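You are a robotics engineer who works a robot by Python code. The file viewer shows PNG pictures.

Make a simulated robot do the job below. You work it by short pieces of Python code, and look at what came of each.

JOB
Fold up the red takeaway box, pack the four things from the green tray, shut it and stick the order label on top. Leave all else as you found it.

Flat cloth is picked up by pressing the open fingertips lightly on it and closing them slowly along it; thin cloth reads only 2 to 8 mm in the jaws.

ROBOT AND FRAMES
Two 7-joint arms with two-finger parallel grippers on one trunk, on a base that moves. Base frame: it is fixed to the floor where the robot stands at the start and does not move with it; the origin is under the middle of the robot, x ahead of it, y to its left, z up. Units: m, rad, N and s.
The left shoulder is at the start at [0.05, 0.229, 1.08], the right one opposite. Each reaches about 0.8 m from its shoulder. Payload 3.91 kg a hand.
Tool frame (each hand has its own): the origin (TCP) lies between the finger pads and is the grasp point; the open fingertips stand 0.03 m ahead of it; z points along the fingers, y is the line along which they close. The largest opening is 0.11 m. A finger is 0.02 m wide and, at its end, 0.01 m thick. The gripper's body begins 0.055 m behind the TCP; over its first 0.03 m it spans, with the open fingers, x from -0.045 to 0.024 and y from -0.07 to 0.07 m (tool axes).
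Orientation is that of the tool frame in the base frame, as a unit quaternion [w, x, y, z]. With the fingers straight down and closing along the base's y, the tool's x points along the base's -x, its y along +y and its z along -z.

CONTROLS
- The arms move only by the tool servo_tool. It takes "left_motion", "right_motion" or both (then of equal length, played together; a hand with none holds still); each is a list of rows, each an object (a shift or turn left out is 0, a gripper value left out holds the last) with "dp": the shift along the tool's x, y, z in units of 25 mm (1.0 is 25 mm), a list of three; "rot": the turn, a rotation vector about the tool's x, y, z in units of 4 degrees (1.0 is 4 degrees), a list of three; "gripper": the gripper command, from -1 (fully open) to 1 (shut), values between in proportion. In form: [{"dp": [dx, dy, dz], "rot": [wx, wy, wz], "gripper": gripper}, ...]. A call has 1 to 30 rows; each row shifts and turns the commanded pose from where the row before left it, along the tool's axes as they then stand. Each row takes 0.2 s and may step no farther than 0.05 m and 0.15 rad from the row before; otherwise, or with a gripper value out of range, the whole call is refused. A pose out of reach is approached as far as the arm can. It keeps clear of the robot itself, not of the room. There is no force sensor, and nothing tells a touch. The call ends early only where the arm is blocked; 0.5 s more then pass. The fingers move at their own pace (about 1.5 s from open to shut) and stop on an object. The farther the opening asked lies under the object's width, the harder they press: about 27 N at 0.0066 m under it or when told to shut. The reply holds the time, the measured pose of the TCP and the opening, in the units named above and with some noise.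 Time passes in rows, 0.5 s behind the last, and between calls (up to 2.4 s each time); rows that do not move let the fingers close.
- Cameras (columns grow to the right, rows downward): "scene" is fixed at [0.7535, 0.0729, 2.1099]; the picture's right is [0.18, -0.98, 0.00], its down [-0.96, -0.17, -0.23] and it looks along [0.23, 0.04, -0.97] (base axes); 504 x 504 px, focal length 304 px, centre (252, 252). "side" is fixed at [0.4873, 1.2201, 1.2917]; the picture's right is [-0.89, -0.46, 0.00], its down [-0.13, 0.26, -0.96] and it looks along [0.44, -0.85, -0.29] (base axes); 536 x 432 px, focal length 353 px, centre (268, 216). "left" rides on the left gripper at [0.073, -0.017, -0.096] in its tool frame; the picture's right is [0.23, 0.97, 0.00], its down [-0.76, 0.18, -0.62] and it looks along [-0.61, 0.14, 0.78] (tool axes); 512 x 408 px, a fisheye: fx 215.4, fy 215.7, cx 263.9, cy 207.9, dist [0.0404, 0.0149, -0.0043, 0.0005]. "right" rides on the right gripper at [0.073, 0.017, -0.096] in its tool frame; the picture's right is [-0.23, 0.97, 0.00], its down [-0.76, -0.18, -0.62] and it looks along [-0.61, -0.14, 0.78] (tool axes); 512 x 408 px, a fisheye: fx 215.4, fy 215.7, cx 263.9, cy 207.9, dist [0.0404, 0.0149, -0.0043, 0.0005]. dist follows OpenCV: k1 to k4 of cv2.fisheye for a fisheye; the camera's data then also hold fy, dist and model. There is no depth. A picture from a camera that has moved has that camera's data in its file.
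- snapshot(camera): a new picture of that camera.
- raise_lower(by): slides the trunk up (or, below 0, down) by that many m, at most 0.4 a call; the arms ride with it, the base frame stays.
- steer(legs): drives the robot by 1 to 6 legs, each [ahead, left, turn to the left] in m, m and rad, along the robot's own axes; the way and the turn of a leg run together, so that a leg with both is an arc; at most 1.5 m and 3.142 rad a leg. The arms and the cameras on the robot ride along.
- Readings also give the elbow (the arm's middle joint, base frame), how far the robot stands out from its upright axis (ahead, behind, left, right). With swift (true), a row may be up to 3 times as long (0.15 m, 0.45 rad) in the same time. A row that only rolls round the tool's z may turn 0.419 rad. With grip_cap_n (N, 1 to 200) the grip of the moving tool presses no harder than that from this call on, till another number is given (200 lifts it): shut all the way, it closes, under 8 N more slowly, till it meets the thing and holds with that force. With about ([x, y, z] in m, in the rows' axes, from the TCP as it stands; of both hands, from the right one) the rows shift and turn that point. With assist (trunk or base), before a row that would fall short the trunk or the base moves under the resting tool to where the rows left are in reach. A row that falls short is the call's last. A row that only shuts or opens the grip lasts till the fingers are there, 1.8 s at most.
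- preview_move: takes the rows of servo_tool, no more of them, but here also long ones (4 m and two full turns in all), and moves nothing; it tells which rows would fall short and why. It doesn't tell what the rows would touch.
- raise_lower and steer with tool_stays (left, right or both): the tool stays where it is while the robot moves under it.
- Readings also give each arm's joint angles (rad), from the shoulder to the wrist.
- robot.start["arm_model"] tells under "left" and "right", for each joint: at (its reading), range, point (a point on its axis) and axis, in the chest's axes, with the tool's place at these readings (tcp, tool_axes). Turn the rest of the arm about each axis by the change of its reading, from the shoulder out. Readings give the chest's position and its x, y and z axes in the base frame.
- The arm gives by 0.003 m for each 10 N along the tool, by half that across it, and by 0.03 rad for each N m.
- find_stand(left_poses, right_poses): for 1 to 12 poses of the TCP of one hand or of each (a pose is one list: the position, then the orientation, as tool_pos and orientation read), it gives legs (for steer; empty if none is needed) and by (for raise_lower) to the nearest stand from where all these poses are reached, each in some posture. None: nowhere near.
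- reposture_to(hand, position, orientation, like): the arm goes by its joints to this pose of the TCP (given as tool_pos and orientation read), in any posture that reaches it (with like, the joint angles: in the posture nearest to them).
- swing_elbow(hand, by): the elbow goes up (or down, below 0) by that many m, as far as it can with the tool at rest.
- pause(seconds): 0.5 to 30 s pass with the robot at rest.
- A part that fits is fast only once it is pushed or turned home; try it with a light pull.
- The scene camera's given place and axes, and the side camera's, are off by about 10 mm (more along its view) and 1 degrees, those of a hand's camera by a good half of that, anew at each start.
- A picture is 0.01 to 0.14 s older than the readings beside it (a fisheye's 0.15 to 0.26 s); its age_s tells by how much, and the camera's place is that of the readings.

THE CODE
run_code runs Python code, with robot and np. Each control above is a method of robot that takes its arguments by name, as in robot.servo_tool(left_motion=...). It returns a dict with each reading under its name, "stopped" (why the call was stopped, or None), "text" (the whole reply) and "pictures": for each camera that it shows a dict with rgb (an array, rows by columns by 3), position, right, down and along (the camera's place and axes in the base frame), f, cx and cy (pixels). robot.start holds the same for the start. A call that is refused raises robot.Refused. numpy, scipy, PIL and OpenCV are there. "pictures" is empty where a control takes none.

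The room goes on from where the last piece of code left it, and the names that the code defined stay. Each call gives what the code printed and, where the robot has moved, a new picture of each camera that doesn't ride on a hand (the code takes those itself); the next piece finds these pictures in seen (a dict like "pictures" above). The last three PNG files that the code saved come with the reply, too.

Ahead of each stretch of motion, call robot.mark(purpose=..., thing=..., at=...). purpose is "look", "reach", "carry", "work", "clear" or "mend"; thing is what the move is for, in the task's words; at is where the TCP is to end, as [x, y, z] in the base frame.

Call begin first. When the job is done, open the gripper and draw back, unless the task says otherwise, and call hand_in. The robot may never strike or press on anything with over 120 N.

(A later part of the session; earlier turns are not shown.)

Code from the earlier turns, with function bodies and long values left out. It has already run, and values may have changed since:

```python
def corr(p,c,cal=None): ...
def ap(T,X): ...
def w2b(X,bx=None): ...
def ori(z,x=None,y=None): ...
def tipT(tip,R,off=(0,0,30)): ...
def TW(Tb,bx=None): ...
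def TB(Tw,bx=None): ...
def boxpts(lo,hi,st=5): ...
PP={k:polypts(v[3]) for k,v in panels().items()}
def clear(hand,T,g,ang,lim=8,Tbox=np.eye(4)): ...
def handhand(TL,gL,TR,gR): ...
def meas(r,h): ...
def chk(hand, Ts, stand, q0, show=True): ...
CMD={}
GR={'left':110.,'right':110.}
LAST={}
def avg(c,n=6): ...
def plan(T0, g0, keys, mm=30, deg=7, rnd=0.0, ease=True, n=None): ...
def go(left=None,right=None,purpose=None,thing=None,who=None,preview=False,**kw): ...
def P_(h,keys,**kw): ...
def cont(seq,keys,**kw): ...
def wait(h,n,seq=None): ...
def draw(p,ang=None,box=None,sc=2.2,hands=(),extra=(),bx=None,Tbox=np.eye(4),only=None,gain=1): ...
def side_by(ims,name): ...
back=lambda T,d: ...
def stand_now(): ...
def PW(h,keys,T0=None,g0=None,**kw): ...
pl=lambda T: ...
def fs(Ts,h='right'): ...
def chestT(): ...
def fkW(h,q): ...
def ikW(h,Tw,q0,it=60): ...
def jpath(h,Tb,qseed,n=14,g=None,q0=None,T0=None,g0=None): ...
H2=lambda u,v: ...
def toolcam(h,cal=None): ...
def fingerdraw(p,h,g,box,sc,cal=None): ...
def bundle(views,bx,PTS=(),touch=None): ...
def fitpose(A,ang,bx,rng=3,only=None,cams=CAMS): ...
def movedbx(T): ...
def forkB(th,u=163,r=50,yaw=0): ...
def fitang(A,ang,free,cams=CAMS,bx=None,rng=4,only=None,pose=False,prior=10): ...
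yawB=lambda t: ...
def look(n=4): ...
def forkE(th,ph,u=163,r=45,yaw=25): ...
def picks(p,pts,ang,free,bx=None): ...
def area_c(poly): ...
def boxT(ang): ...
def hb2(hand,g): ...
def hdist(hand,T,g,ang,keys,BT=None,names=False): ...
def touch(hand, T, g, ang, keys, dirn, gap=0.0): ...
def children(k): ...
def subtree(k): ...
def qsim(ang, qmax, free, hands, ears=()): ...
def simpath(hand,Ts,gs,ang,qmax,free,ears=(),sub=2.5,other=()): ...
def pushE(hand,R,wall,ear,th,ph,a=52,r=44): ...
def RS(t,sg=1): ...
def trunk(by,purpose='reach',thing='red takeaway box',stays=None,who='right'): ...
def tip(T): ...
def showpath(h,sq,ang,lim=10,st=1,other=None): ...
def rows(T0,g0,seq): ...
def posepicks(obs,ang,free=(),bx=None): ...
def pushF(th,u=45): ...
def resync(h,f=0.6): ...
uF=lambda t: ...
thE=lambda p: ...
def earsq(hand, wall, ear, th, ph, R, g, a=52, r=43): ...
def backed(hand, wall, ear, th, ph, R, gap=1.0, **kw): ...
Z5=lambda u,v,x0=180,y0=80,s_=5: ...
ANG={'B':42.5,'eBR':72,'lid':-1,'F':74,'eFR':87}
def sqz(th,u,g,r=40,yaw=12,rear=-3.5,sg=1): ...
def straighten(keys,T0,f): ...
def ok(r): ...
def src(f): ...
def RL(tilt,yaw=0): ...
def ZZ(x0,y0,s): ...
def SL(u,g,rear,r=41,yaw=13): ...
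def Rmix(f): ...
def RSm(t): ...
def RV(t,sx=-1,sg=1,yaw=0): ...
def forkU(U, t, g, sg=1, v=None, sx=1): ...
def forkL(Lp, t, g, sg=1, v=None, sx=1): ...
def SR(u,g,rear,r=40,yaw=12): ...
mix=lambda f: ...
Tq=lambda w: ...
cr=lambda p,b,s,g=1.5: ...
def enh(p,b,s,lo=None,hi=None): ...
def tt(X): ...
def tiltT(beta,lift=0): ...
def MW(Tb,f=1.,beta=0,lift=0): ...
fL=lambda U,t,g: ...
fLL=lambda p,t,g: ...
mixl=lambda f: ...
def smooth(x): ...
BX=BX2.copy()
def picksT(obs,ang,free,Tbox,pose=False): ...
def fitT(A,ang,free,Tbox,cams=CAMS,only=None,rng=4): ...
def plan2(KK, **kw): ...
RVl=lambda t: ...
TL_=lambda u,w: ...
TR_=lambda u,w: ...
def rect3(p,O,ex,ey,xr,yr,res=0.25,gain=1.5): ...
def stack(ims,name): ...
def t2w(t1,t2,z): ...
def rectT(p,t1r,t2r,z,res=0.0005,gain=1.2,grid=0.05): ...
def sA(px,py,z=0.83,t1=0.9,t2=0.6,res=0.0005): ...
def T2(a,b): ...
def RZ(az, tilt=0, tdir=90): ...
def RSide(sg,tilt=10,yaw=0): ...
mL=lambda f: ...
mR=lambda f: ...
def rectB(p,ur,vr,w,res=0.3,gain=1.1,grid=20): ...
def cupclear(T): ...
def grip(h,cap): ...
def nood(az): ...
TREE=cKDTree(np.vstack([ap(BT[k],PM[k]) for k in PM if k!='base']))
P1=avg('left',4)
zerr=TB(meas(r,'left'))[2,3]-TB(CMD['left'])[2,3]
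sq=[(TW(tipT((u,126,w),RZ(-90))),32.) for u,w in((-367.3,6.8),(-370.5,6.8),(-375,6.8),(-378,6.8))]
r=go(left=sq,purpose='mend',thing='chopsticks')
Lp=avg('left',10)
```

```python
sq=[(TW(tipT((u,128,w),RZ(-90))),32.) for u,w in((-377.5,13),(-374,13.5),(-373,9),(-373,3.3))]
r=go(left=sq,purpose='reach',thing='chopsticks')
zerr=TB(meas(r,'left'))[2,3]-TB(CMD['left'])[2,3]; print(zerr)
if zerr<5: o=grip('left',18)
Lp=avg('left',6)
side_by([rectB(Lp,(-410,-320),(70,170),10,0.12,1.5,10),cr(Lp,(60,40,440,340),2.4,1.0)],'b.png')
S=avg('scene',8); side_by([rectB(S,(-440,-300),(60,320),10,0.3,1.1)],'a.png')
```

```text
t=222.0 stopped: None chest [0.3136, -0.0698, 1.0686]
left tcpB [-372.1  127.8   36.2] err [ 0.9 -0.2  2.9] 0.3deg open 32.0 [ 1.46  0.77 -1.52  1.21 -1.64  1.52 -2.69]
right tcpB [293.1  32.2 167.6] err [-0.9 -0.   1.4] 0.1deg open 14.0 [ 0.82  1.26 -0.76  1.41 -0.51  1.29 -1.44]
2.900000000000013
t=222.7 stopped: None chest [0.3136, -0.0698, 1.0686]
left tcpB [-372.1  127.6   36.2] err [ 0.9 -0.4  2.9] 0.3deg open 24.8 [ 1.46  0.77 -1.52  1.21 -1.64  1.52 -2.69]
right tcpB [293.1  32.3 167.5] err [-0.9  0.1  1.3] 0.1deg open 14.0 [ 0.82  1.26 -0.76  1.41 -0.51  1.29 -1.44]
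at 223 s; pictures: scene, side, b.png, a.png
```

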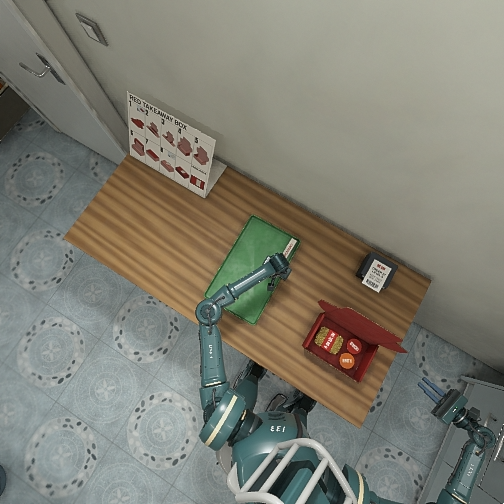

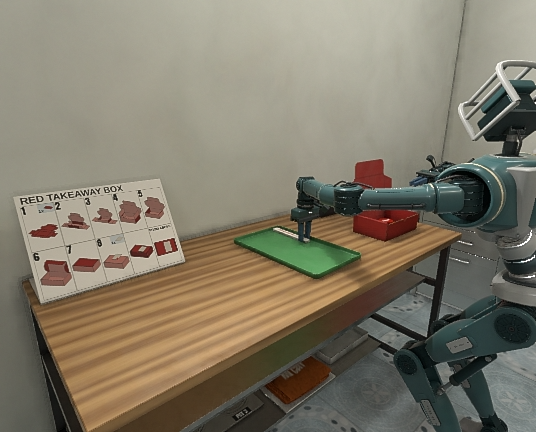

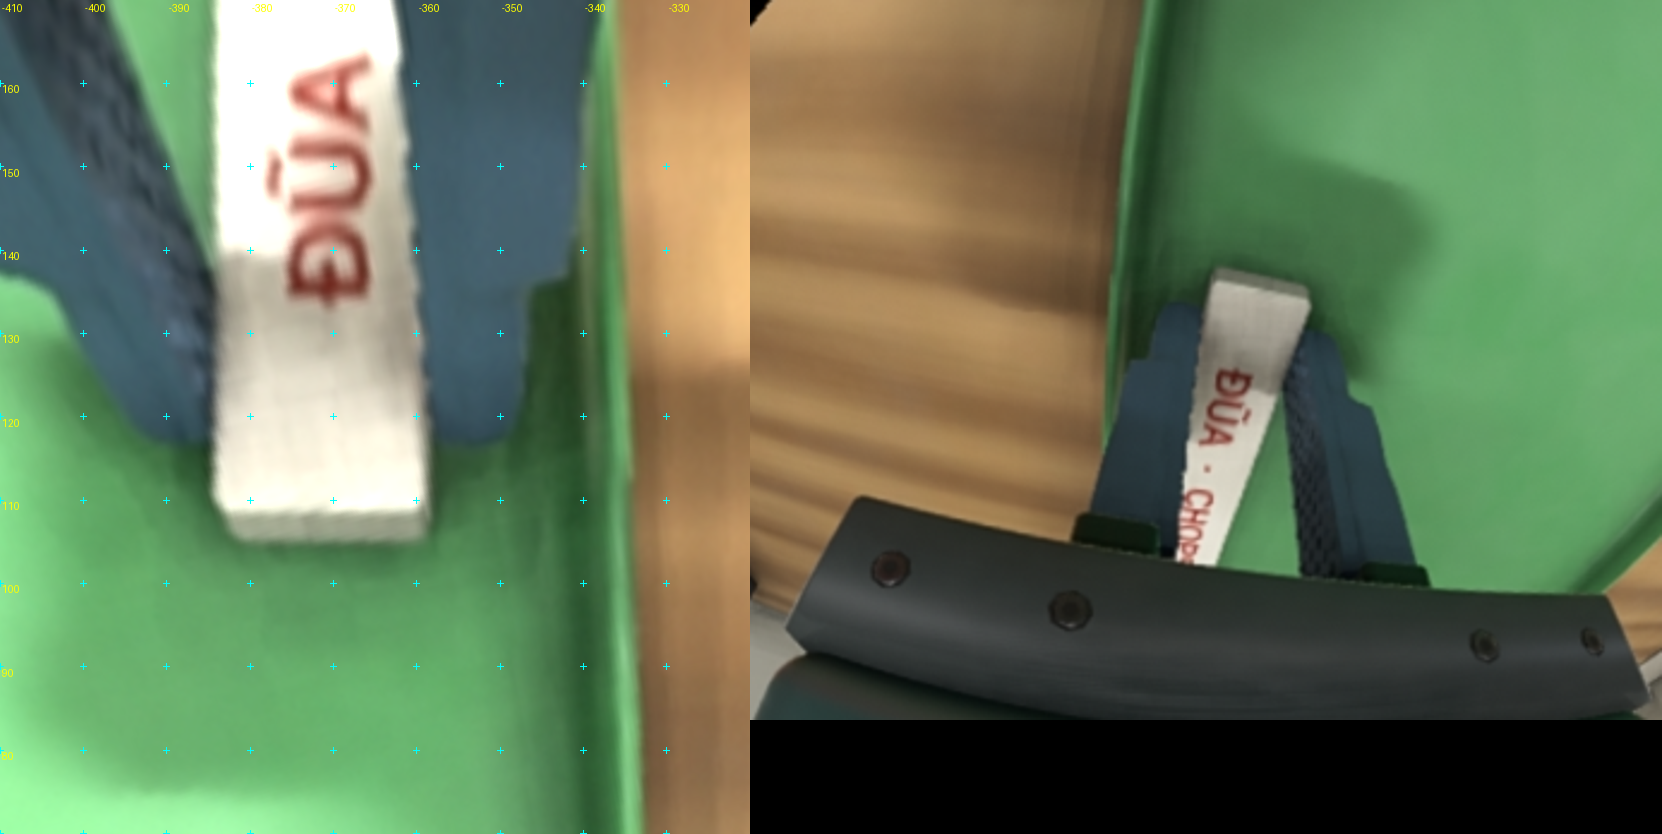

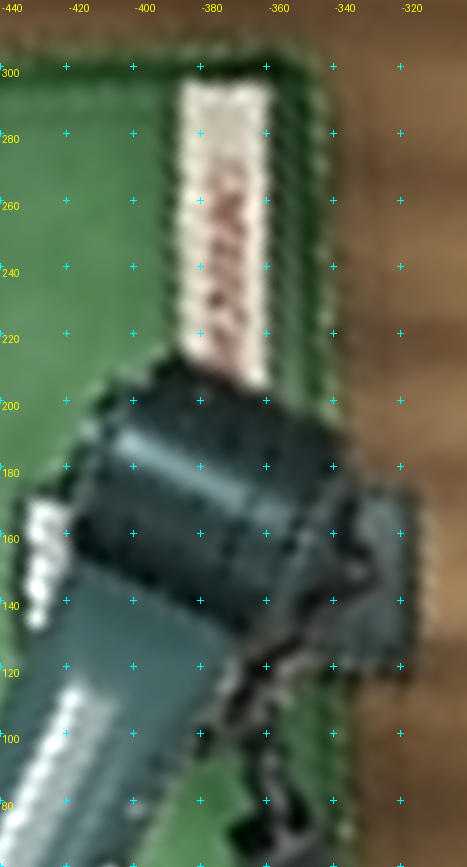

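```python
KC=[(tipT((-372,120,45),RZ(-90)),0,0.8),(tipT((-320,55,95),RZ(-68)),0),(tipT((-160,-18,104),RZ(-22)),0),(tipT((20,-22,104),RZ(0)),0),(tipT((73,-22,98),RZ(0)),0,0.8),(tipT((75,-22,60),RZ(0)),0,0.7),(tipT((75,-21,33),RZ(0)),0,0.45)]
s2=P_('left',KC,mm=34,deg=7.5,rnd=0.8)
CB=boxpts((-168,-12.5,24),(20,12.5,34),6)
for T,g in s2[4:]: Tb=TB(T); print(np.round(tip(Tb)),clear('left',Tb,25,ANG,30),'pack',round(TREE.query(ap(Tb,CB))[0].min()),'hh',handhand(Tb,25,TB(CMD['right']),14))
r=go(left=s2,preview=True)
if ok(r):
    r=go(left=s2,purpose='carry',thing='chopsticks')
    Lp=avg('left',6); S=avg('scene',8); Rp=avg('right',6)
    side_by([cr(Lp,(0,0,512,408),1.8,1.2),cr(Rp,(120,40,340,240),3.6,1.3)],'b.png'); side_by([rectB(S,(-140,140),(-100,100),36,0.3,1.3)],'a.png')
```

```text
[-323.   62.   89.] {} pack 143 hh 512
[-301.   46.   96.] {} pack 125 hh 489
[-275.   34.   98.] {} pack 108 hh 459
[-249.   23.   99.] {} pack 95 hh 427
[-223.   11.  100.] {'dL': 'body:29'} pack 83 hh 397
[-197.   -1.  102.] {'dL': 'body:28'} pack 59 hh 368
[-171.  -12.  103.] {} pack 39 hh 340
[-141.  -18.  104.] {} pack 28 hh 310
[-108.  -19.  104.] {} pack 28 hh 277
[-74. -20. 104.] {} pack 28 hh 245
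[-41. -21. 104.] {} pack 28 hh 213
[ -7. -21. 104.] {} pack 28 hh 182
[ 24. -22. 103.] {} pack 27 hh 153
[ 52. -22. 100.] {} pack 25 hh 126
[ 70. -22.  90.] {} pack 21 hh 106
[ 74. -22.  70.] {'sR': 'f+:29'} pack 19 hh 96
[ 75. -22.  51.] {'F': 'F+:28', 'sR': 'f+:29', 'iR': 'f+:30'} pack 19 hh 93
[ 75. -21.  39.] {'F': 'F+:27', 'sR': 'F+:29', 'iR': 'f+:30'} pack 19 hh 93
[ 75. -21.  33.] {'F': 'F+:27', 'sR': 'F+:29', 'iR': 'f+:30'} pack 19 hh 93
23 rows; every row is in reach
t=227.7 stopped: None chest [0.3136, -0.0698, 1.0684]
left tcpB [ 75.4 -22.1  64. ] err [ 0.4 -1.1  1. ] 0.3deg open 24.8 [ 1.55 -0.14 -1.58  1.26 -1.59  1.56 -0.15]
right tcpB [293.1  32.3 167.4] err [-0.9  0.1  1.2] 0.1deg open 14.0 [ 0.82  1.26 -0.76  1.41 -0.51  1.29 -1.44]
at 228 s; pictures: scene, side, b.png, a.png
```

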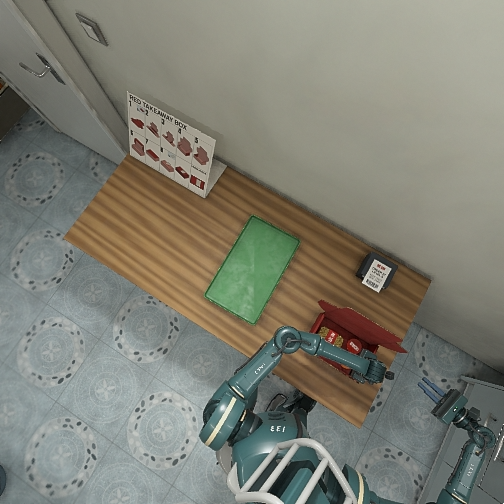

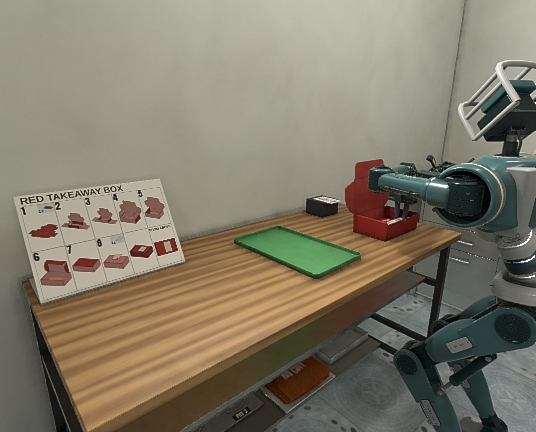

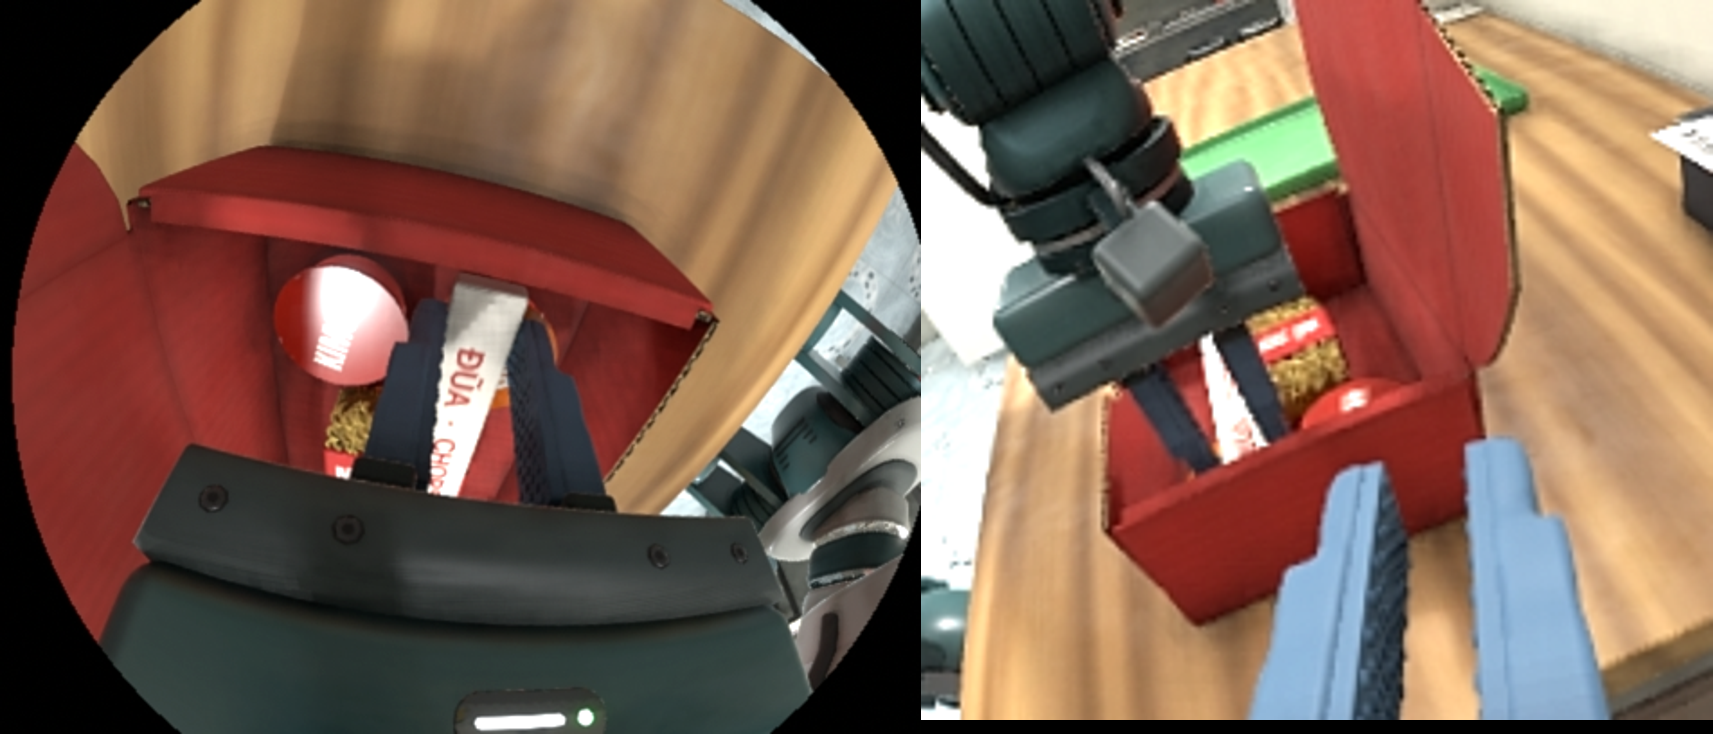

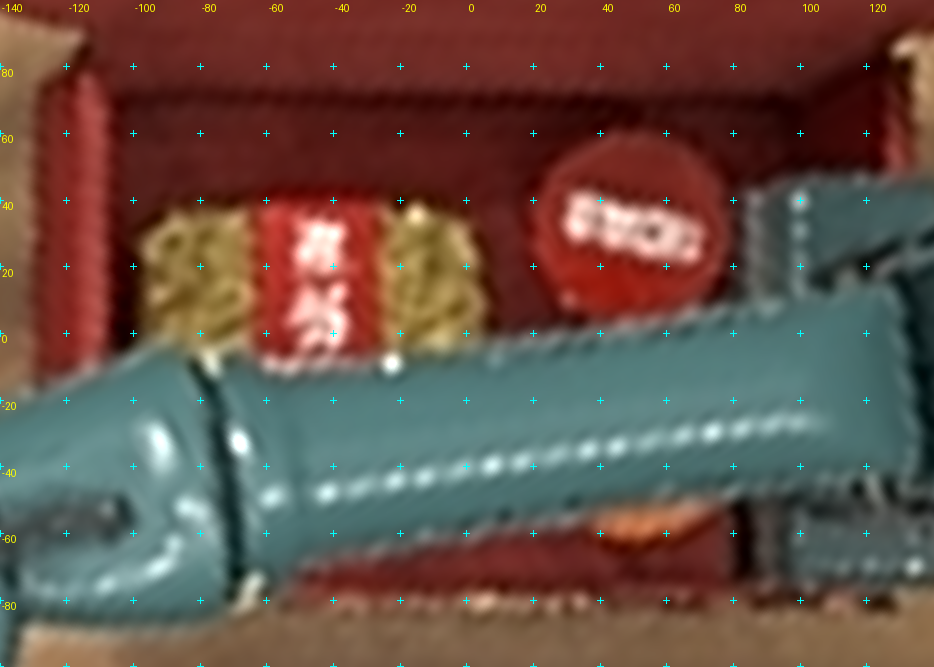

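```python
S=avg('scene',10); D=avg('side',10); Rp=avg('right',8); Lp=avg('left',4)
A={'scene':S,'side':D,'right':Rp,'left':Lp}
ANG.update(F=86,B=83.5,lid=0,tuck=0,dL=0,dR=0,sR=80,iR=100,sL=77,iL=103)
a1=fitT(A,ANG,['B','lid'],np.eye(4),cams=['scene','side','right'],only=['lid','tuck','dL','dR'],rng=2.5)
side_by([draw(Rp,ANG,(130,0,330,200),4.5,only=['lid','tuck','dR','dL','B','F','oR'],gain=1.2),draw(S,ANG,(305,290,415,370),8,only=['lid','tuck','dR','dL','B','F','oR'],gain=1.3)],'a.png')
def LP(ang,sg,u,zc,r=111):
    return boxT(ang)['lid']@tipT((sg*u,149.3+r,zc),ori((-sg,0,0),x=(0,1,0)))
def FK_(ang,sg,u,g,rear,r=111): return LP(ang,sg,u,rear+g/2,r)
SWR=[(159,12,-35,0),(156,26,-21,22),(143,38,-13.5,50),(122,46,-8,82),(99,46,-5.5,108),(80,38,-4.5,131),(74,20,-3.3,156),(73,7,-2.7,172)]
for u,g,rear,ph in SWR:
    T=FK_(ANG,1,u,g,rear); print(u,np.round(tip(T)),clear('right',T,g,dict(ANG,dR=ph),12))
TLs=LP(ANG,-1,97,-1.3); print(np.round(tip(TLs)),clear('left',TLs,3,ANG,12),clear('left',TLs,26,ANG,12),handhand(TLs,3,T,7))
st=stand_now()
for lam in(0,25,56,68):
    a=dict(ANG,B=90.5 if lam else 83.5,lid=lam); print(lam)
    chk('right',[TW(FK_(a,1,73,7,-2.7))],st,LAST['r']['right_joint angles']); chk('left',[TW(LP(a,-1,105,32))],st,[.8,.7,-.9,1.3,-.8,1.2,-1.5])
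```

```text
[90, 84, 81] rms 1.19 {'B': 82.5, 'lid': 1.8}
159 [159. 125. 178.] {}
156 [156. 104. 180.] {'dR': 'f-:4'}
143 [143.  91. 181.] {'dR': 'f-:4'}
122 [122.  82. 183.] {'dR': 'f-:7'}
99 [ 99.  79. 183.] {'lid': 'f+:5', 'dR': 'f+:4'}
80 [ 80.  82. 183.] {'lid': 'f+:4', 'dR': 'f-:2'}
74 [ 74.  90. 182.] {'lid': 'f+:3', 'dR': 'F+:1'}
73 [ 73.  96. 181.] {'lid': 'f+:3', 'dR': 'F+:0'}
[-97.  98. 181.] {'lid': 'f+:0', 'dL': 'f+:0'} {'lid': 'f+:12', 'dL': 'body:7'} 170
0
[ 1.01  0.74 -0.86  1.26 -0.53  1.26 -1.31] err 0.000 0.00 marg 0.75 j6 elb [ 0.26 -0.43 -0.12] wr [ 0.55 -0.34 -0.08]
[ 0.89  0.72 -0.81  1.56 -0.67  0.98 -1.17] err 0.000 0.00 marg 0.96 j4 elb [ 0.25  0.42 -0.14] wr [ 0.5   0.27 -0.08]
25
[ 0.76  0.88 -0.7   1.6  -0.56  1.14 -1.82] err 0.000 0.00 marg 0.87 j6 elb [ 0.2  -0.46 -0.14] wr [ 0.48 -0.35 -0.1 ]
[ 0.63  0.79 -0.66  1.83 -0.78  0.91 -1.69] err 0.000 0.00 marg 0.69 j4 elb [ 0.2   0.44 -0.18] wr [ 0.44  0.27 -0.11]
56
[ 0.43  0.83 -0.42  1.74 -0.73  1.18 -2.32] err 0.000 0.00 marg 0.68 j7 elb [ 0.16 -0.45 -0.19] wr [ 0.43 -0.35 -0.14]
[ 0.33  0.67 -0.44  1.88 -0.98  1.02 -2.23] err 0.000 0.00 marg 0.63 j4 elb [ 0.15  0.41 -0.23] wr [ 0.4   0.27 -0.16]
68
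[ 0.32  0.73 -0.29  1.75 -0.85  1.26 -2.51] err 0.000 0.00 marg 0.50 j7 elb [ 0.14 -0.43 -0.22] wr [ 0.42 -0.35 -0.16]
[ 0.24  0.57 -0.34  1.86 -1.08  1.11 -2.45] err 0.000 0.00 marg 0.55 j7 elb [ 0.13  0.39 -0.25] wr [ 0.4   0.27 -0.19]
at 228 s; pictures: a.png
```

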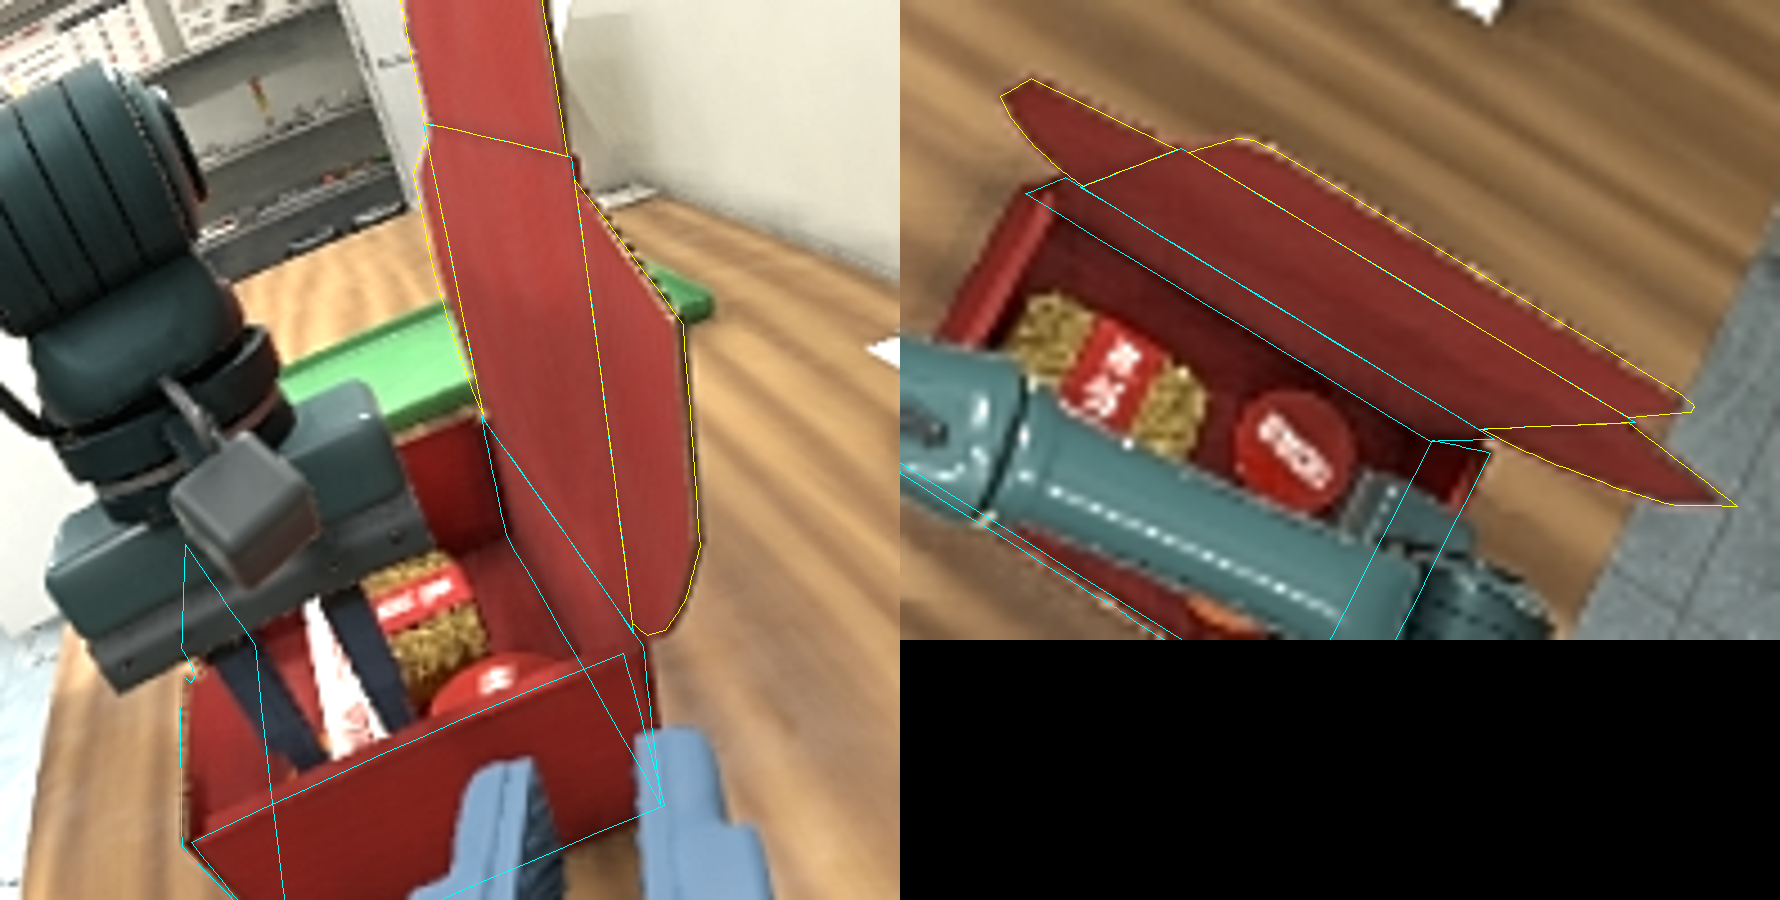

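```python
import inspect
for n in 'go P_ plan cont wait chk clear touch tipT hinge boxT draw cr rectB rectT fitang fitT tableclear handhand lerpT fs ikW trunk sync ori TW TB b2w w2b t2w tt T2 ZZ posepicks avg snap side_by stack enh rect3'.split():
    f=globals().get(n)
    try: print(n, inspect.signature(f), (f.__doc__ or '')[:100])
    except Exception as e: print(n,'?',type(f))
print(ANG); print(BX); print(SWR); print(GR); print(np.round(TB(CMD['left']),2)); print(np.round(TB(CMD['right']),2))
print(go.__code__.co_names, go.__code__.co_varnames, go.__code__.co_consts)
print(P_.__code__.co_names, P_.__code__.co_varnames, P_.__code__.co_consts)
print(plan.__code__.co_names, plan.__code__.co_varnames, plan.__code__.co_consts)
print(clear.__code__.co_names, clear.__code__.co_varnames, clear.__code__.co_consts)
pp=look(4)
from PIL import Image
Image.fromarray(np.clip(pp['left']['rgb'],0,255).astype(np.uint8)).resize((1024,816),Image.LANCZOS).save('a.png')
Image.fromarray(np.clip(pp['scene']['rgb'],0,255).astype(np.uint8)).resize((1008,1008),Image.LANCZOS).save('b.png')
Image.fromarray(np.clip(pp['right']['rgb'],0,255).astype(np.uint8)).resize((1024,816),Image.LANCZOS).save('c.png')
```

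```text
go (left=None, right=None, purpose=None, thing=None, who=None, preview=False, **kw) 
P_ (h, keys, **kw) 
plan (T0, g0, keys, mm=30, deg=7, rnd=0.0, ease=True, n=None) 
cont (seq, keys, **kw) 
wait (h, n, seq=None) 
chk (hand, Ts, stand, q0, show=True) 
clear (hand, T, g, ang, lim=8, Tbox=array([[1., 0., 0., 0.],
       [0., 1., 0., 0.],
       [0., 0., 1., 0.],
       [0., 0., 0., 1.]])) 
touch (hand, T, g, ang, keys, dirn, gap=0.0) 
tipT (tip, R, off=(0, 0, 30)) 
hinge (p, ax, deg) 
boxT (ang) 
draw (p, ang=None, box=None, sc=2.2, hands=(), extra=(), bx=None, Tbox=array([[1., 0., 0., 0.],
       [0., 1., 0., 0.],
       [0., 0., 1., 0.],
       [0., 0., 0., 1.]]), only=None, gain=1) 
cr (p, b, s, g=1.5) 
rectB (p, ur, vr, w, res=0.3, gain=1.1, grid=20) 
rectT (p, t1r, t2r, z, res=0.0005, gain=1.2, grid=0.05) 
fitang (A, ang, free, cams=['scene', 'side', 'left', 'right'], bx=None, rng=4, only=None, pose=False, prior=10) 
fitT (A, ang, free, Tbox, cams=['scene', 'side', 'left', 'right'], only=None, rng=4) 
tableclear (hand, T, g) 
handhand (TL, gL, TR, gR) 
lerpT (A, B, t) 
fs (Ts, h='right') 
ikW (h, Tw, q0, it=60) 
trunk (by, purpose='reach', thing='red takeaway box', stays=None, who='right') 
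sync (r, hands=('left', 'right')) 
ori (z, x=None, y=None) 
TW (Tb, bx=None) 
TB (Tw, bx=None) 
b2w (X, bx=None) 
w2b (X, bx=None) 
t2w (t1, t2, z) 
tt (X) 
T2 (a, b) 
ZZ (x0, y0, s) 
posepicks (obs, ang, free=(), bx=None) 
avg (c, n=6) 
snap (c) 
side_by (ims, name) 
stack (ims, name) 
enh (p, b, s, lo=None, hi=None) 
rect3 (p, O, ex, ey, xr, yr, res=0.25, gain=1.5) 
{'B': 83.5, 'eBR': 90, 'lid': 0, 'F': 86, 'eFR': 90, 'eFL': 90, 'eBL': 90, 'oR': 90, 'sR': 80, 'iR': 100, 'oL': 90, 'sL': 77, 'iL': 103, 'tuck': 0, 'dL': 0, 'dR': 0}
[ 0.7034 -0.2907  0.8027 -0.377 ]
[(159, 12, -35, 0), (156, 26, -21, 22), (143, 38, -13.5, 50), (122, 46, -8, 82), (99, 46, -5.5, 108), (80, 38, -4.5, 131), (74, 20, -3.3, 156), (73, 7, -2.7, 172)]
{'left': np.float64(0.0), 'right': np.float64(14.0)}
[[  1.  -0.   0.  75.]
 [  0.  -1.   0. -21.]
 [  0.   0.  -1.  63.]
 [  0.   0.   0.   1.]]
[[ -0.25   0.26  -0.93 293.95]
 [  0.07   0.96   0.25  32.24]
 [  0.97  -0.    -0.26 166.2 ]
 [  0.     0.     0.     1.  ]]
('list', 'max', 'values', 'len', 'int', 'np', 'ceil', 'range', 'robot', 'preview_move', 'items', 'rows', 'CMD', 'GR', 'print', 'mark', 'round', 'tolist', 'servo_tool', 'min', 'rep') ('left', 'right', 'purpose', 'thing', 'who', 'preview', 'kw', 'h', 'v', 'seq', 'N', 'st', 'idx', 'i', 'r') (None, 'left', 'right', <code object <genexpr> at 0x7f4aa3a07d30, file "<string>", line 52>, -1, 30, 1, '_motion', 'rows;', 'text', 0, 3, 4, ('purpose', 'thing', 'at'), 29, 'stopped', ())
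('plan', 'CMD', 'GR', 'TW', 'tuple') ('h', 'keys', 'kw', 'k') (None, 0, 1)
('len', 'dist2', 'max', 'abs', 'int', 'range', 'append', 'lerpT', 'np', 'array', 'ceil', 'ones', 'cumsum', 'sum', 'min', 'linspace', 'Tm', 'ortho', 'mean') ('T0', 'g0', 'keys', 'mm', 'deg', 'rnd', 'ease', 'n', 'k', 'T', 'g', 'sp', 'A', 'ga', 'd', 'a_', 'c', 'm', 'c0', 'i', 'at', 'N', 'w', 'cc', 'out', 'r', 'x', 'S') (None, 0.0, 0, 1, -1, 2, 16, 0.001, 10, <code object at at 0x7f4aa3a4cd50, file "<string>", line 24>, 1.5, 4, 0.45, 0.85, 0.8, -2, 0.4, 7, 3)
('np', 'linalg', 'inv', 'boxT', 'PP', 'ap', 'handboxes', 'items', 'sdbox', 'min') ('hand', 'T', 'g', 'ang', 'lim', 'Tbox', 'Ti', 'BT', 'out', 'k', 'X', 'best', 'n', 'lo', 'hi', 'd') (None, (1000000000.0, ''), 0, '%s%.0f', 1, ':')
at 228 s; pictures: a.png, b.png, c.png
```

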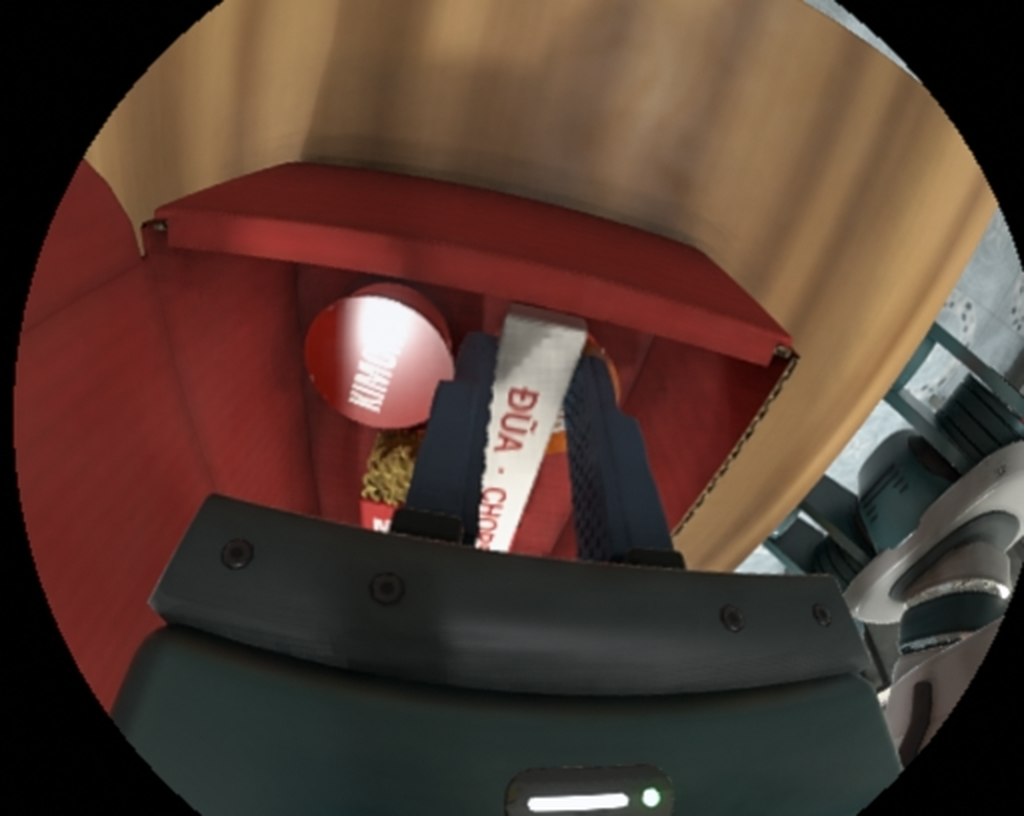

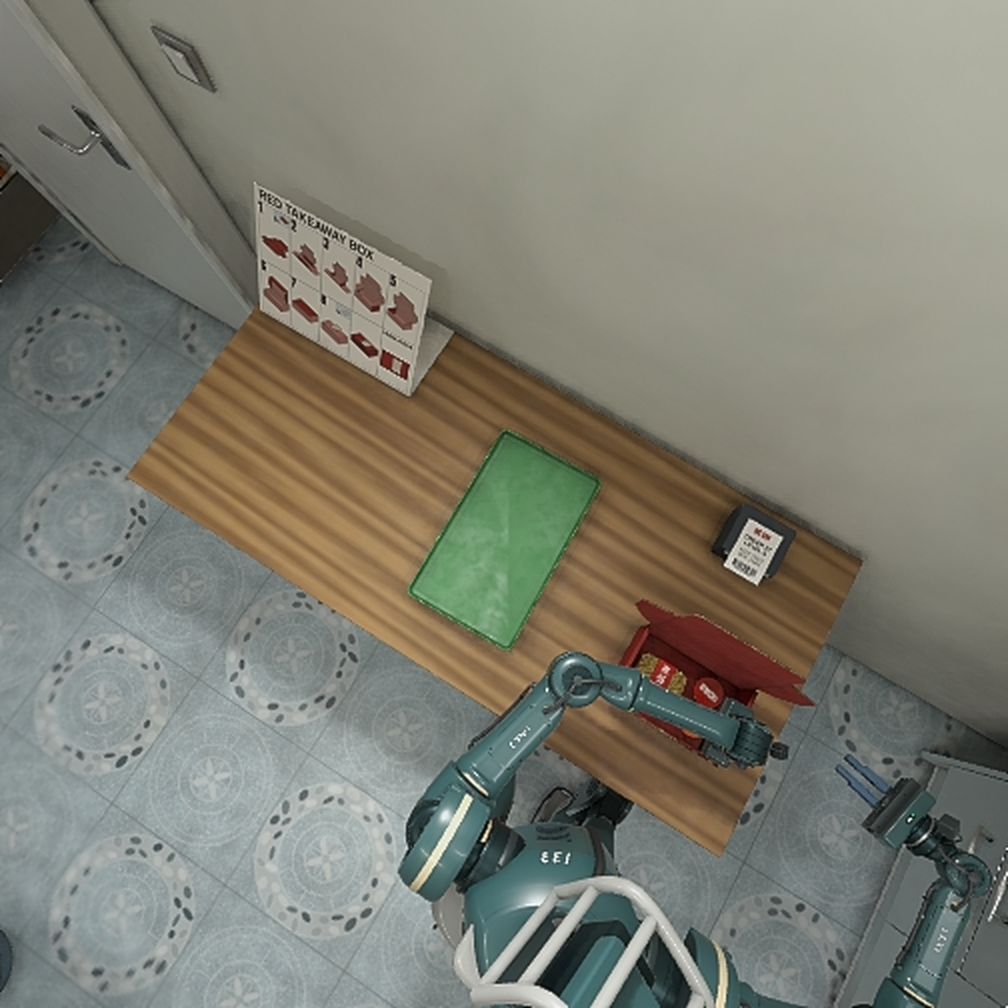

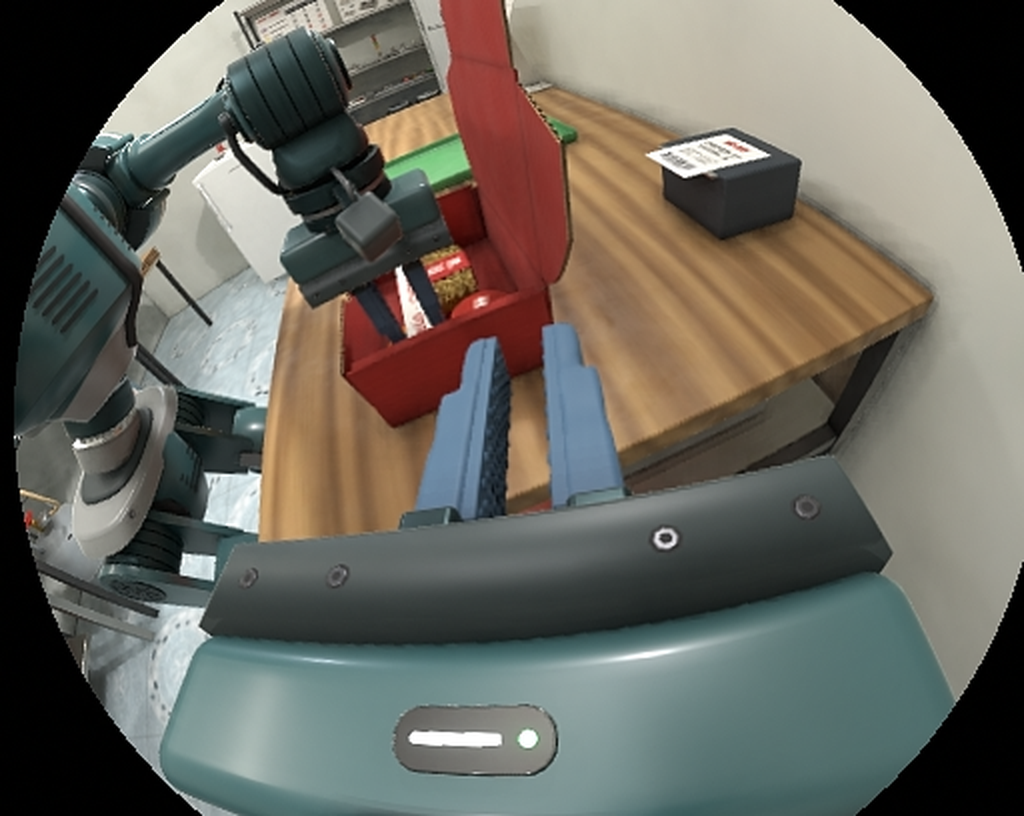

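```python
import dis
def brief(f):
    out=[]
    for i in dis.get_instructions(f):
        if i.opname in('LOAD_GLOBAL','LOAD_FAST','LOAD_DEREF','LOAD_CONST','LOAD_ATTR','LOAD_METHOD','LOAD_NAME'): out.append(str(i.argrepr)[:30].replace('NULL + ',''))
        elif i.opname.startswith('STORE'): out.append('=>'+i.argrepr+';')
        elif i.opname.startswith('BINARY') : out.append('<'+(i.argrepr or i.opname[7:])+'>')
        elif i.opname.startswith('CALL'): out.append('()')
        elif i.opname.startswith('COMPARE'): out.append(i.argrepr)
        elif 'JUMP' in i.opname: out.append('J')
        elif i.opname=='RETURN_VALUE': out.append('RET')
    print(f.__name__,':',' '.join(out)); print()
    for c in f.__code__.co_consts if hasattr(f,'__code__') else []:
        if hasattr(c,'co_code'):
            o=[]
            for i in dis.get_instructions(c):
                if i.opname.startswith('LOAD'): o.append(str(i.argrepr)[:30].replace('NULL + ',''))
                elif i.opname.startswith('STORE'): o.append('=>'+i.argrepr+';')
                elif i.opname.startswith('BINARY') : o.append('<'+(i.argrepr or i.opname[7:])+'>')
                elif i.opname.startswith('CALL'): o.append('()')
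            print('    sub',c.co_name,' '.join(o))
for f in [P_,plan,cont,wait,go,boxT,chk,fitang]: brief(f)
print({k:(np.round(v.min(0),1),np.round(v.max(0),1)) for k,v in PP.items()})
```

```text
P_ : plan + NULL CMD h <SUBSCR> GR h <SUBSCR> keys =>k; TW + NULL k 0 <SUBSCR> () tuple + NULL k 1 None <SLICE> () <+> J =>k; kw () RET =>k;

plan : T0 =>Ts; g0 =>gs; 0.0 =>cs; keys =>k; k 0 <SUBSCR> =>T, k; 1 <SUBSCR> J gs -1 <SUBSCR> J k 1 <SUBSCR> =>g; len + NULL k () 2 bool(>) J k 2 <SUBSCR> J 1 =>sp; Ts -1 <SUBSCR> =>A; gs -1 <SUBSCR> =>ga; dist2 + NULL () =>d, a_; max + NULL </> </> abs + NULL <-> () 16 </> 0.001 () sp </> =>c; max + NULL 2 int + NULL c 10 <*> () () =>m; cs -1 <SUBSCR> =>c0; range + NULL 1 m 1 <+> () =>i; Ts append + NULL|self lerpT + NULL i m </> () () gs append + NULL|self ga <-> i <*> m </> <+> () cs append + NULL|self c0 c i <*> m </> <+> () J J np array + NULL|self cs () =>cs; cs -1 <SUBSCR> =>tot; Ts cs gs tot <code object at at 0x7f4aa3a4c =>at; n J int + NULL np ceil + NULL|self tot ease J 1.5 J 0 <+> () () =>N; np ones + NULL|self N () =>w; ease J N 4 bool(>=) J 0.45 w 0 =>; 0.85 w 1 =>; 0.8 w -2 =>; 0.4 w -1 =>; np cumsum + NULL|self w () w sum + NULL|self () </> tot <*> =>cc; =>out; cc =>c; at c () =>T, g; min + NULL rnd c tot c <-> () =>r; r 0 bool(>) J np linspace + NULL|self r r 7 () =>x; at c x <+> () 0 <SUBSCR> J =>S; =>x; Tm + NULL ortho + NULL np mean + NULL|self S =>x; x None 3 None 3 <SUBSCR> J =>x; 0 () () np mean + NULL|self S =>x; x None 3 3 <SUBSCR> J =>x; 0 () () =>T; out append + NULL|self () J out RET =>x; =>x; =>x;

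    sub at min + NULL max + NULL c 0 () tot () =>c; min + NULL np searchsorted + NULL|self cs c 'right' ('side',) () 1 <-> len + NULL cs () 2 <-> () =>i, c; cs i <SUBSCR> <-> cs i 1 <+> <SUBSCR> cs i <SUBSCR> <-> </> =>t; lerpT + NULL Ts i <SUBSCR> Ts i 1 <+> <SUBSCR> t () gs i <SUBSCR> 1 t <-> <*> gs i 1 <+> <SUBSCR> t <*> <+>
cont : seq plan + NULL seq -1 <SUBSCR> 0 <SUBSCR> seq -1 <SUBSCR> 1 <SUBSCR> keys =>k; TW + NULL k 0 <SUBSCR> () tuple + NULL k 1 None <SLICE> () <+> J =>k; kw () <+> RET =>k;

wait : seq J CMD h <SUBSCR> GR h <SUBSCR> n <*> RET -1 <SUBSCR> n <*> <+> RET

go : 'left' left 'right' right =>h, v; v J J h list + NULL v () J =>seq; =>h; =>v; max + NULL <code object <genexpr> at 0x7f seq values + NULL|self () () () =>N; seq =>h, seq; h <SUBSCR> <SUBSCR> -1 <SUBSCR> N len + NULL <SUBSCR> () <-> <*> <+=> =>; J preview J int + NULL np ceil + NULL|self N 30 </> () () =>st; list + NULL range + NULL N 1 <-> -1 st () () None None -1 <SUBSCR> =>idx; robot preview_move () seq items + NULL|self () =>h, v; h '_motion' <+> rows + NULL CMD h <SUBSCR> GR h <SUBSCR> idx =>i, v; i <SUBSCR> J =>i; () J =>i; =>v; =>h; () =>r; print + NULL N 'rows;' r 'text' <SUBSCR> () r RET purpose J who J list + NULL seq () -1 <SUBSCR> =>h; robot mark + NULL|self np round + NULL|self <SUBSCR> -1 <SUBSCR> 0 <SUBSCR> None 3 3 <SUBSCR> 4 () tolist + NULL|self () ('purpose', 'thing', 'at') () range + NULL 0 N 30 () =>i; robot servo_tool () seq items + NULL|self () =>h, v; h '_motion' <+> rows + NULL CMD h <SUBSCR> GR h <SUBSCR> i 30 <+> <SLICE> () J =>v; =>h; kw () =>r; seq items + NULL|self () =>h, v; v min + NULL i 29 <+> N 1 <-> () <SUBSCR> CMD h =>; GR h =>; J r 'stopped' <SUBSCR> J J print + NULL r 'text' <SUBSCR> () J rep + NULL () r RET =>v; =>h; =>i; =>i; =>v; =>h; =>v; =>h;

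    sub <genexpr> .0 =>v; len + NULL v () ()
boxT : =>T; PAN items + NULL|self () =>k; =>par, h; =>ax, poly; par J np eye + NULL|self 4 () =>; J ang get + NULL|self k 0 () =>a; a 0 bool(==) J <SUBSCR> J <SUBSCR> hinge + NULL h 0 <SUBSCR> h 1 <SUBSCR> TH 2 </> ax 0 <SUBSCR> ax 1 <SUBSCR> 0 a () <@> =>; J T RET

chk : Rot from_euler + NULL|self 'z' stand 2 <SUBSCR> () as_matrix + NULL|self () =>Rc; np array + NULL|self stand 0 <SUBSCR> stand 1 <SUBSCR> stand 3 <SUBSCR> () =>c; np array + NULL|self q0 () =>q; np array + NULL|self AM hand <SUBSCR> 'range' <SUBSCR> () =>rg; =>out; Ts =>T; ik + NULL T T None 3 3 <SUBSCR> c <-> <@> Rc T T None 3 None 3 <SUBSCR> <@> q 40 ('it',) () =>q, e1; =>e2, pts; np minimum + NULL|self None None 0 <SUBSCR> <-> rg None None 1 <SUBSCR> q <-> () =>mg, out; append + NULL|self min + NULL|self () () show J J print + NULL np round + NULL|self q 2 () 'err %.3f %.2f' <%> 'marg %.2f j%d' mg min + NULL|self () mg argmin + NULL|self () 1 <+> <%> 'elb' np round + NULL|self pts 3 <SUBSCR> 2 () 'wr' np round + NULL|self pts 5 <SUBSCR> 2 () () J out RET

fitang : dict + NULL ang () =>ang; bx J BX J bx copy + NULL|self () =>bx; np array + NULL|self free =>k; ang get + NULL|self k 0 () J =>k; float () =>a0; dict + NULL 0.05 0.37 0.25 0.35 ('scene', 'side', 'left', 'rig () =>bias; range + NULL 4 () =>it; cams =>c; edges + NULL A c <SUBSCR> ang bx it 2 bool(<) J rng J 2.5 only ('rng', 'only') () J =>c; =>EE; A EE a0 ang bias bx cams free pose prior <code object f at 0x564b3cf0bb =>f; least_squares + NULL f np r_ free =>k; ang get + NULL|self k 0 () J =>k; np zeros + NULL|self pose J 3 J 0 () <SUBSCR> 'soft_l1' 0.5 None ('loss', 'f_scale', 'diff_step () =>S; ang update + NULL|self zip + NULL free np round + NULL|self S x None len + NULL free () <SLICE> 1 () tolist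 + NULL|self () () () pose J J bx (0, 1, 3) <SUBSCR> S x len + NULL free () None <SLICE> 1000 </> <+=> =>; J print + NULL 'fit' EE =>e; len + NULL e () J =>e; 'rms %.2f' np sqrt + NULL|self np mean + NULL|self fun 2 <**> () () <%> ang pose J 'shift %s turn %.1f' np round + NULL|self w2b + NULL bx None 3 <SLICE> () 1 () np degrees + NULL|self bx 3 <SUBSCR> BX 3 <SUBSCR> <-> () <%> J '' () pose J ang bx RET ang RET =>k; =>c; =>k; =>e;

    sub f dict + NULL ang () =>a_, a_; update + NULL|self zip + NULL free x None len + NULL free () <SLICE> () () bx copy + NULL|self () =>b; pose b (0, 1, 3) <SUBSCR> x len + NULL free () None <SLICE> 1000 </> <+=> =>; np concatenate + NULL|self zip + NULL cams EE () c E =>c, E; eres + NULL A c <SUBSCR> E, a_ b () bias c <SUBSCR> <+> =>E; =>c; x None len + NULL free () <SLICE> a0 <-> prior </> x len + NULL free () None <SLICE> 20 </> <+> () =>E; =>c;
{'base': (array([-120.5,  -77.1,    0. ]), array([120.5,  77.1,   0. ])), 'F': (array([-118.3, -149.6,    0. ]), array([118.3, -77.1,   0. ])), 'B': (array([-118.3,   77.1,    0. ]), array([118.3, 149.3,   0. ])), 'lid': (array([-109.5,  149.3,    0. ]), array([109.5, 298.8,   0. ])), 'tuck': (array([-106. ,  298.8,    0. ]), array([106., 366.,   0.])), 'eFR': (array([ 118.3, -147.5,    0. ]), array([190.7, -79.5,   0. ])), 'eBR': (array([118.3,  79.5,   0. ]), array([190.7, 147.5,   0. ])), 'oR': (array([120.5, -77. ,   0. ]), array([193.5,  77. ,   0. ])), 'sR': (array([193.5, -74. ,   0. ]), array([200.5,  74. ,   0. ])), 'iR': (array([200.5, -74. ,   0. ]), array([272.7,  74. ,   0. ])), 'dR': (array([109.5, 153. ,   0. ]), array([175., 293.,   0.])), 'eFL': (array([-190.7, -147.5,    0. ]), array([-118.3,  -79.5,    0. ])), 'eBL': (array([-190.7,   79.5,    0. ]), array([-118.3,  147.5,    0.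 ])), 'oL': (array([-193.5,  -77. ,    0. ]), array([-120.5,   77. ,    0. ])), 'sL': (array([-200.5,  -74. ,    0. ]), array([-193.5,   74. ,    0. ])), 'iL': (array([-272.7,  -74. ,    0. ]), array([-200.5,   74. ,    0. ])), 'dL': (array([-175.,  153.,    0.]), array([-109.5,  293. ,    0. ]))}
at 228 s; pictures: none, as the robot has not moved
```

```python
sq=P_('left',[(tipT((68,-21,31.5),RZ(0)),0)],mm=10)
r=go(left=sq,purpose='carry',thing='chopsticks from the green tray',who='left')
sq=[(CMD['left'],40.)]*2
sq=cont(sq,[(tipT((68,-21,55),RZ(0)),40,0.6),(tipT((55,-25,112),RZ(0)),40)],mm=30,rnd=0.4)
r=go(left=sq,purpose='clear',thing='chopsticks from the green tray',who='left',grip_cap_n=200)
pp=look(4)
Image.fromarray(np.clip(pp['left']['rgb'],0,255).astype(np.uint8)).resize((1024,816),Image.LANCZOS).save('a.png')
cr(pp['right'],(130,20,330,220),5,1.3).save('b.png')
```

```text
t=229.0 stopped: None chest [0.3136, -0.0698, 1.0684]
left tcpB [ 67.8 -21.1  63.4] err [-0.2 -0.1  1.9] 0.2deg open 24.8 [ 1.55 -0.12 -1.59  1.28 -1.59  1.55 -0.15]
right tcpB [293.   32.2 167.5] err [-0.9 -0.1  1.3] 0.1deg open 14.0 [ 0.82  1.26 -0.76  1.41 -0.51  1.29 -1.44]
t=231.1 stopped: None chest [0.3136, -0.0698, 1.0684]
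left tcpB [ 56.  -26.4 143.7] err [ 1.  -1.4  1.7] 0.2deg open 39.9 [ 1.68 -0.09 -1.48  1.33 -1.49  1.68 -0.13]
right tcpB [293.   32.3 167.4] err [-1.   0.   1.2] 0.1deg open 14.0 [ 0.82  1.26 -0.76  1.41 -0.5   1.29 -1.44]
at 231 s; pictures: scene, side, a.png, b.png
```

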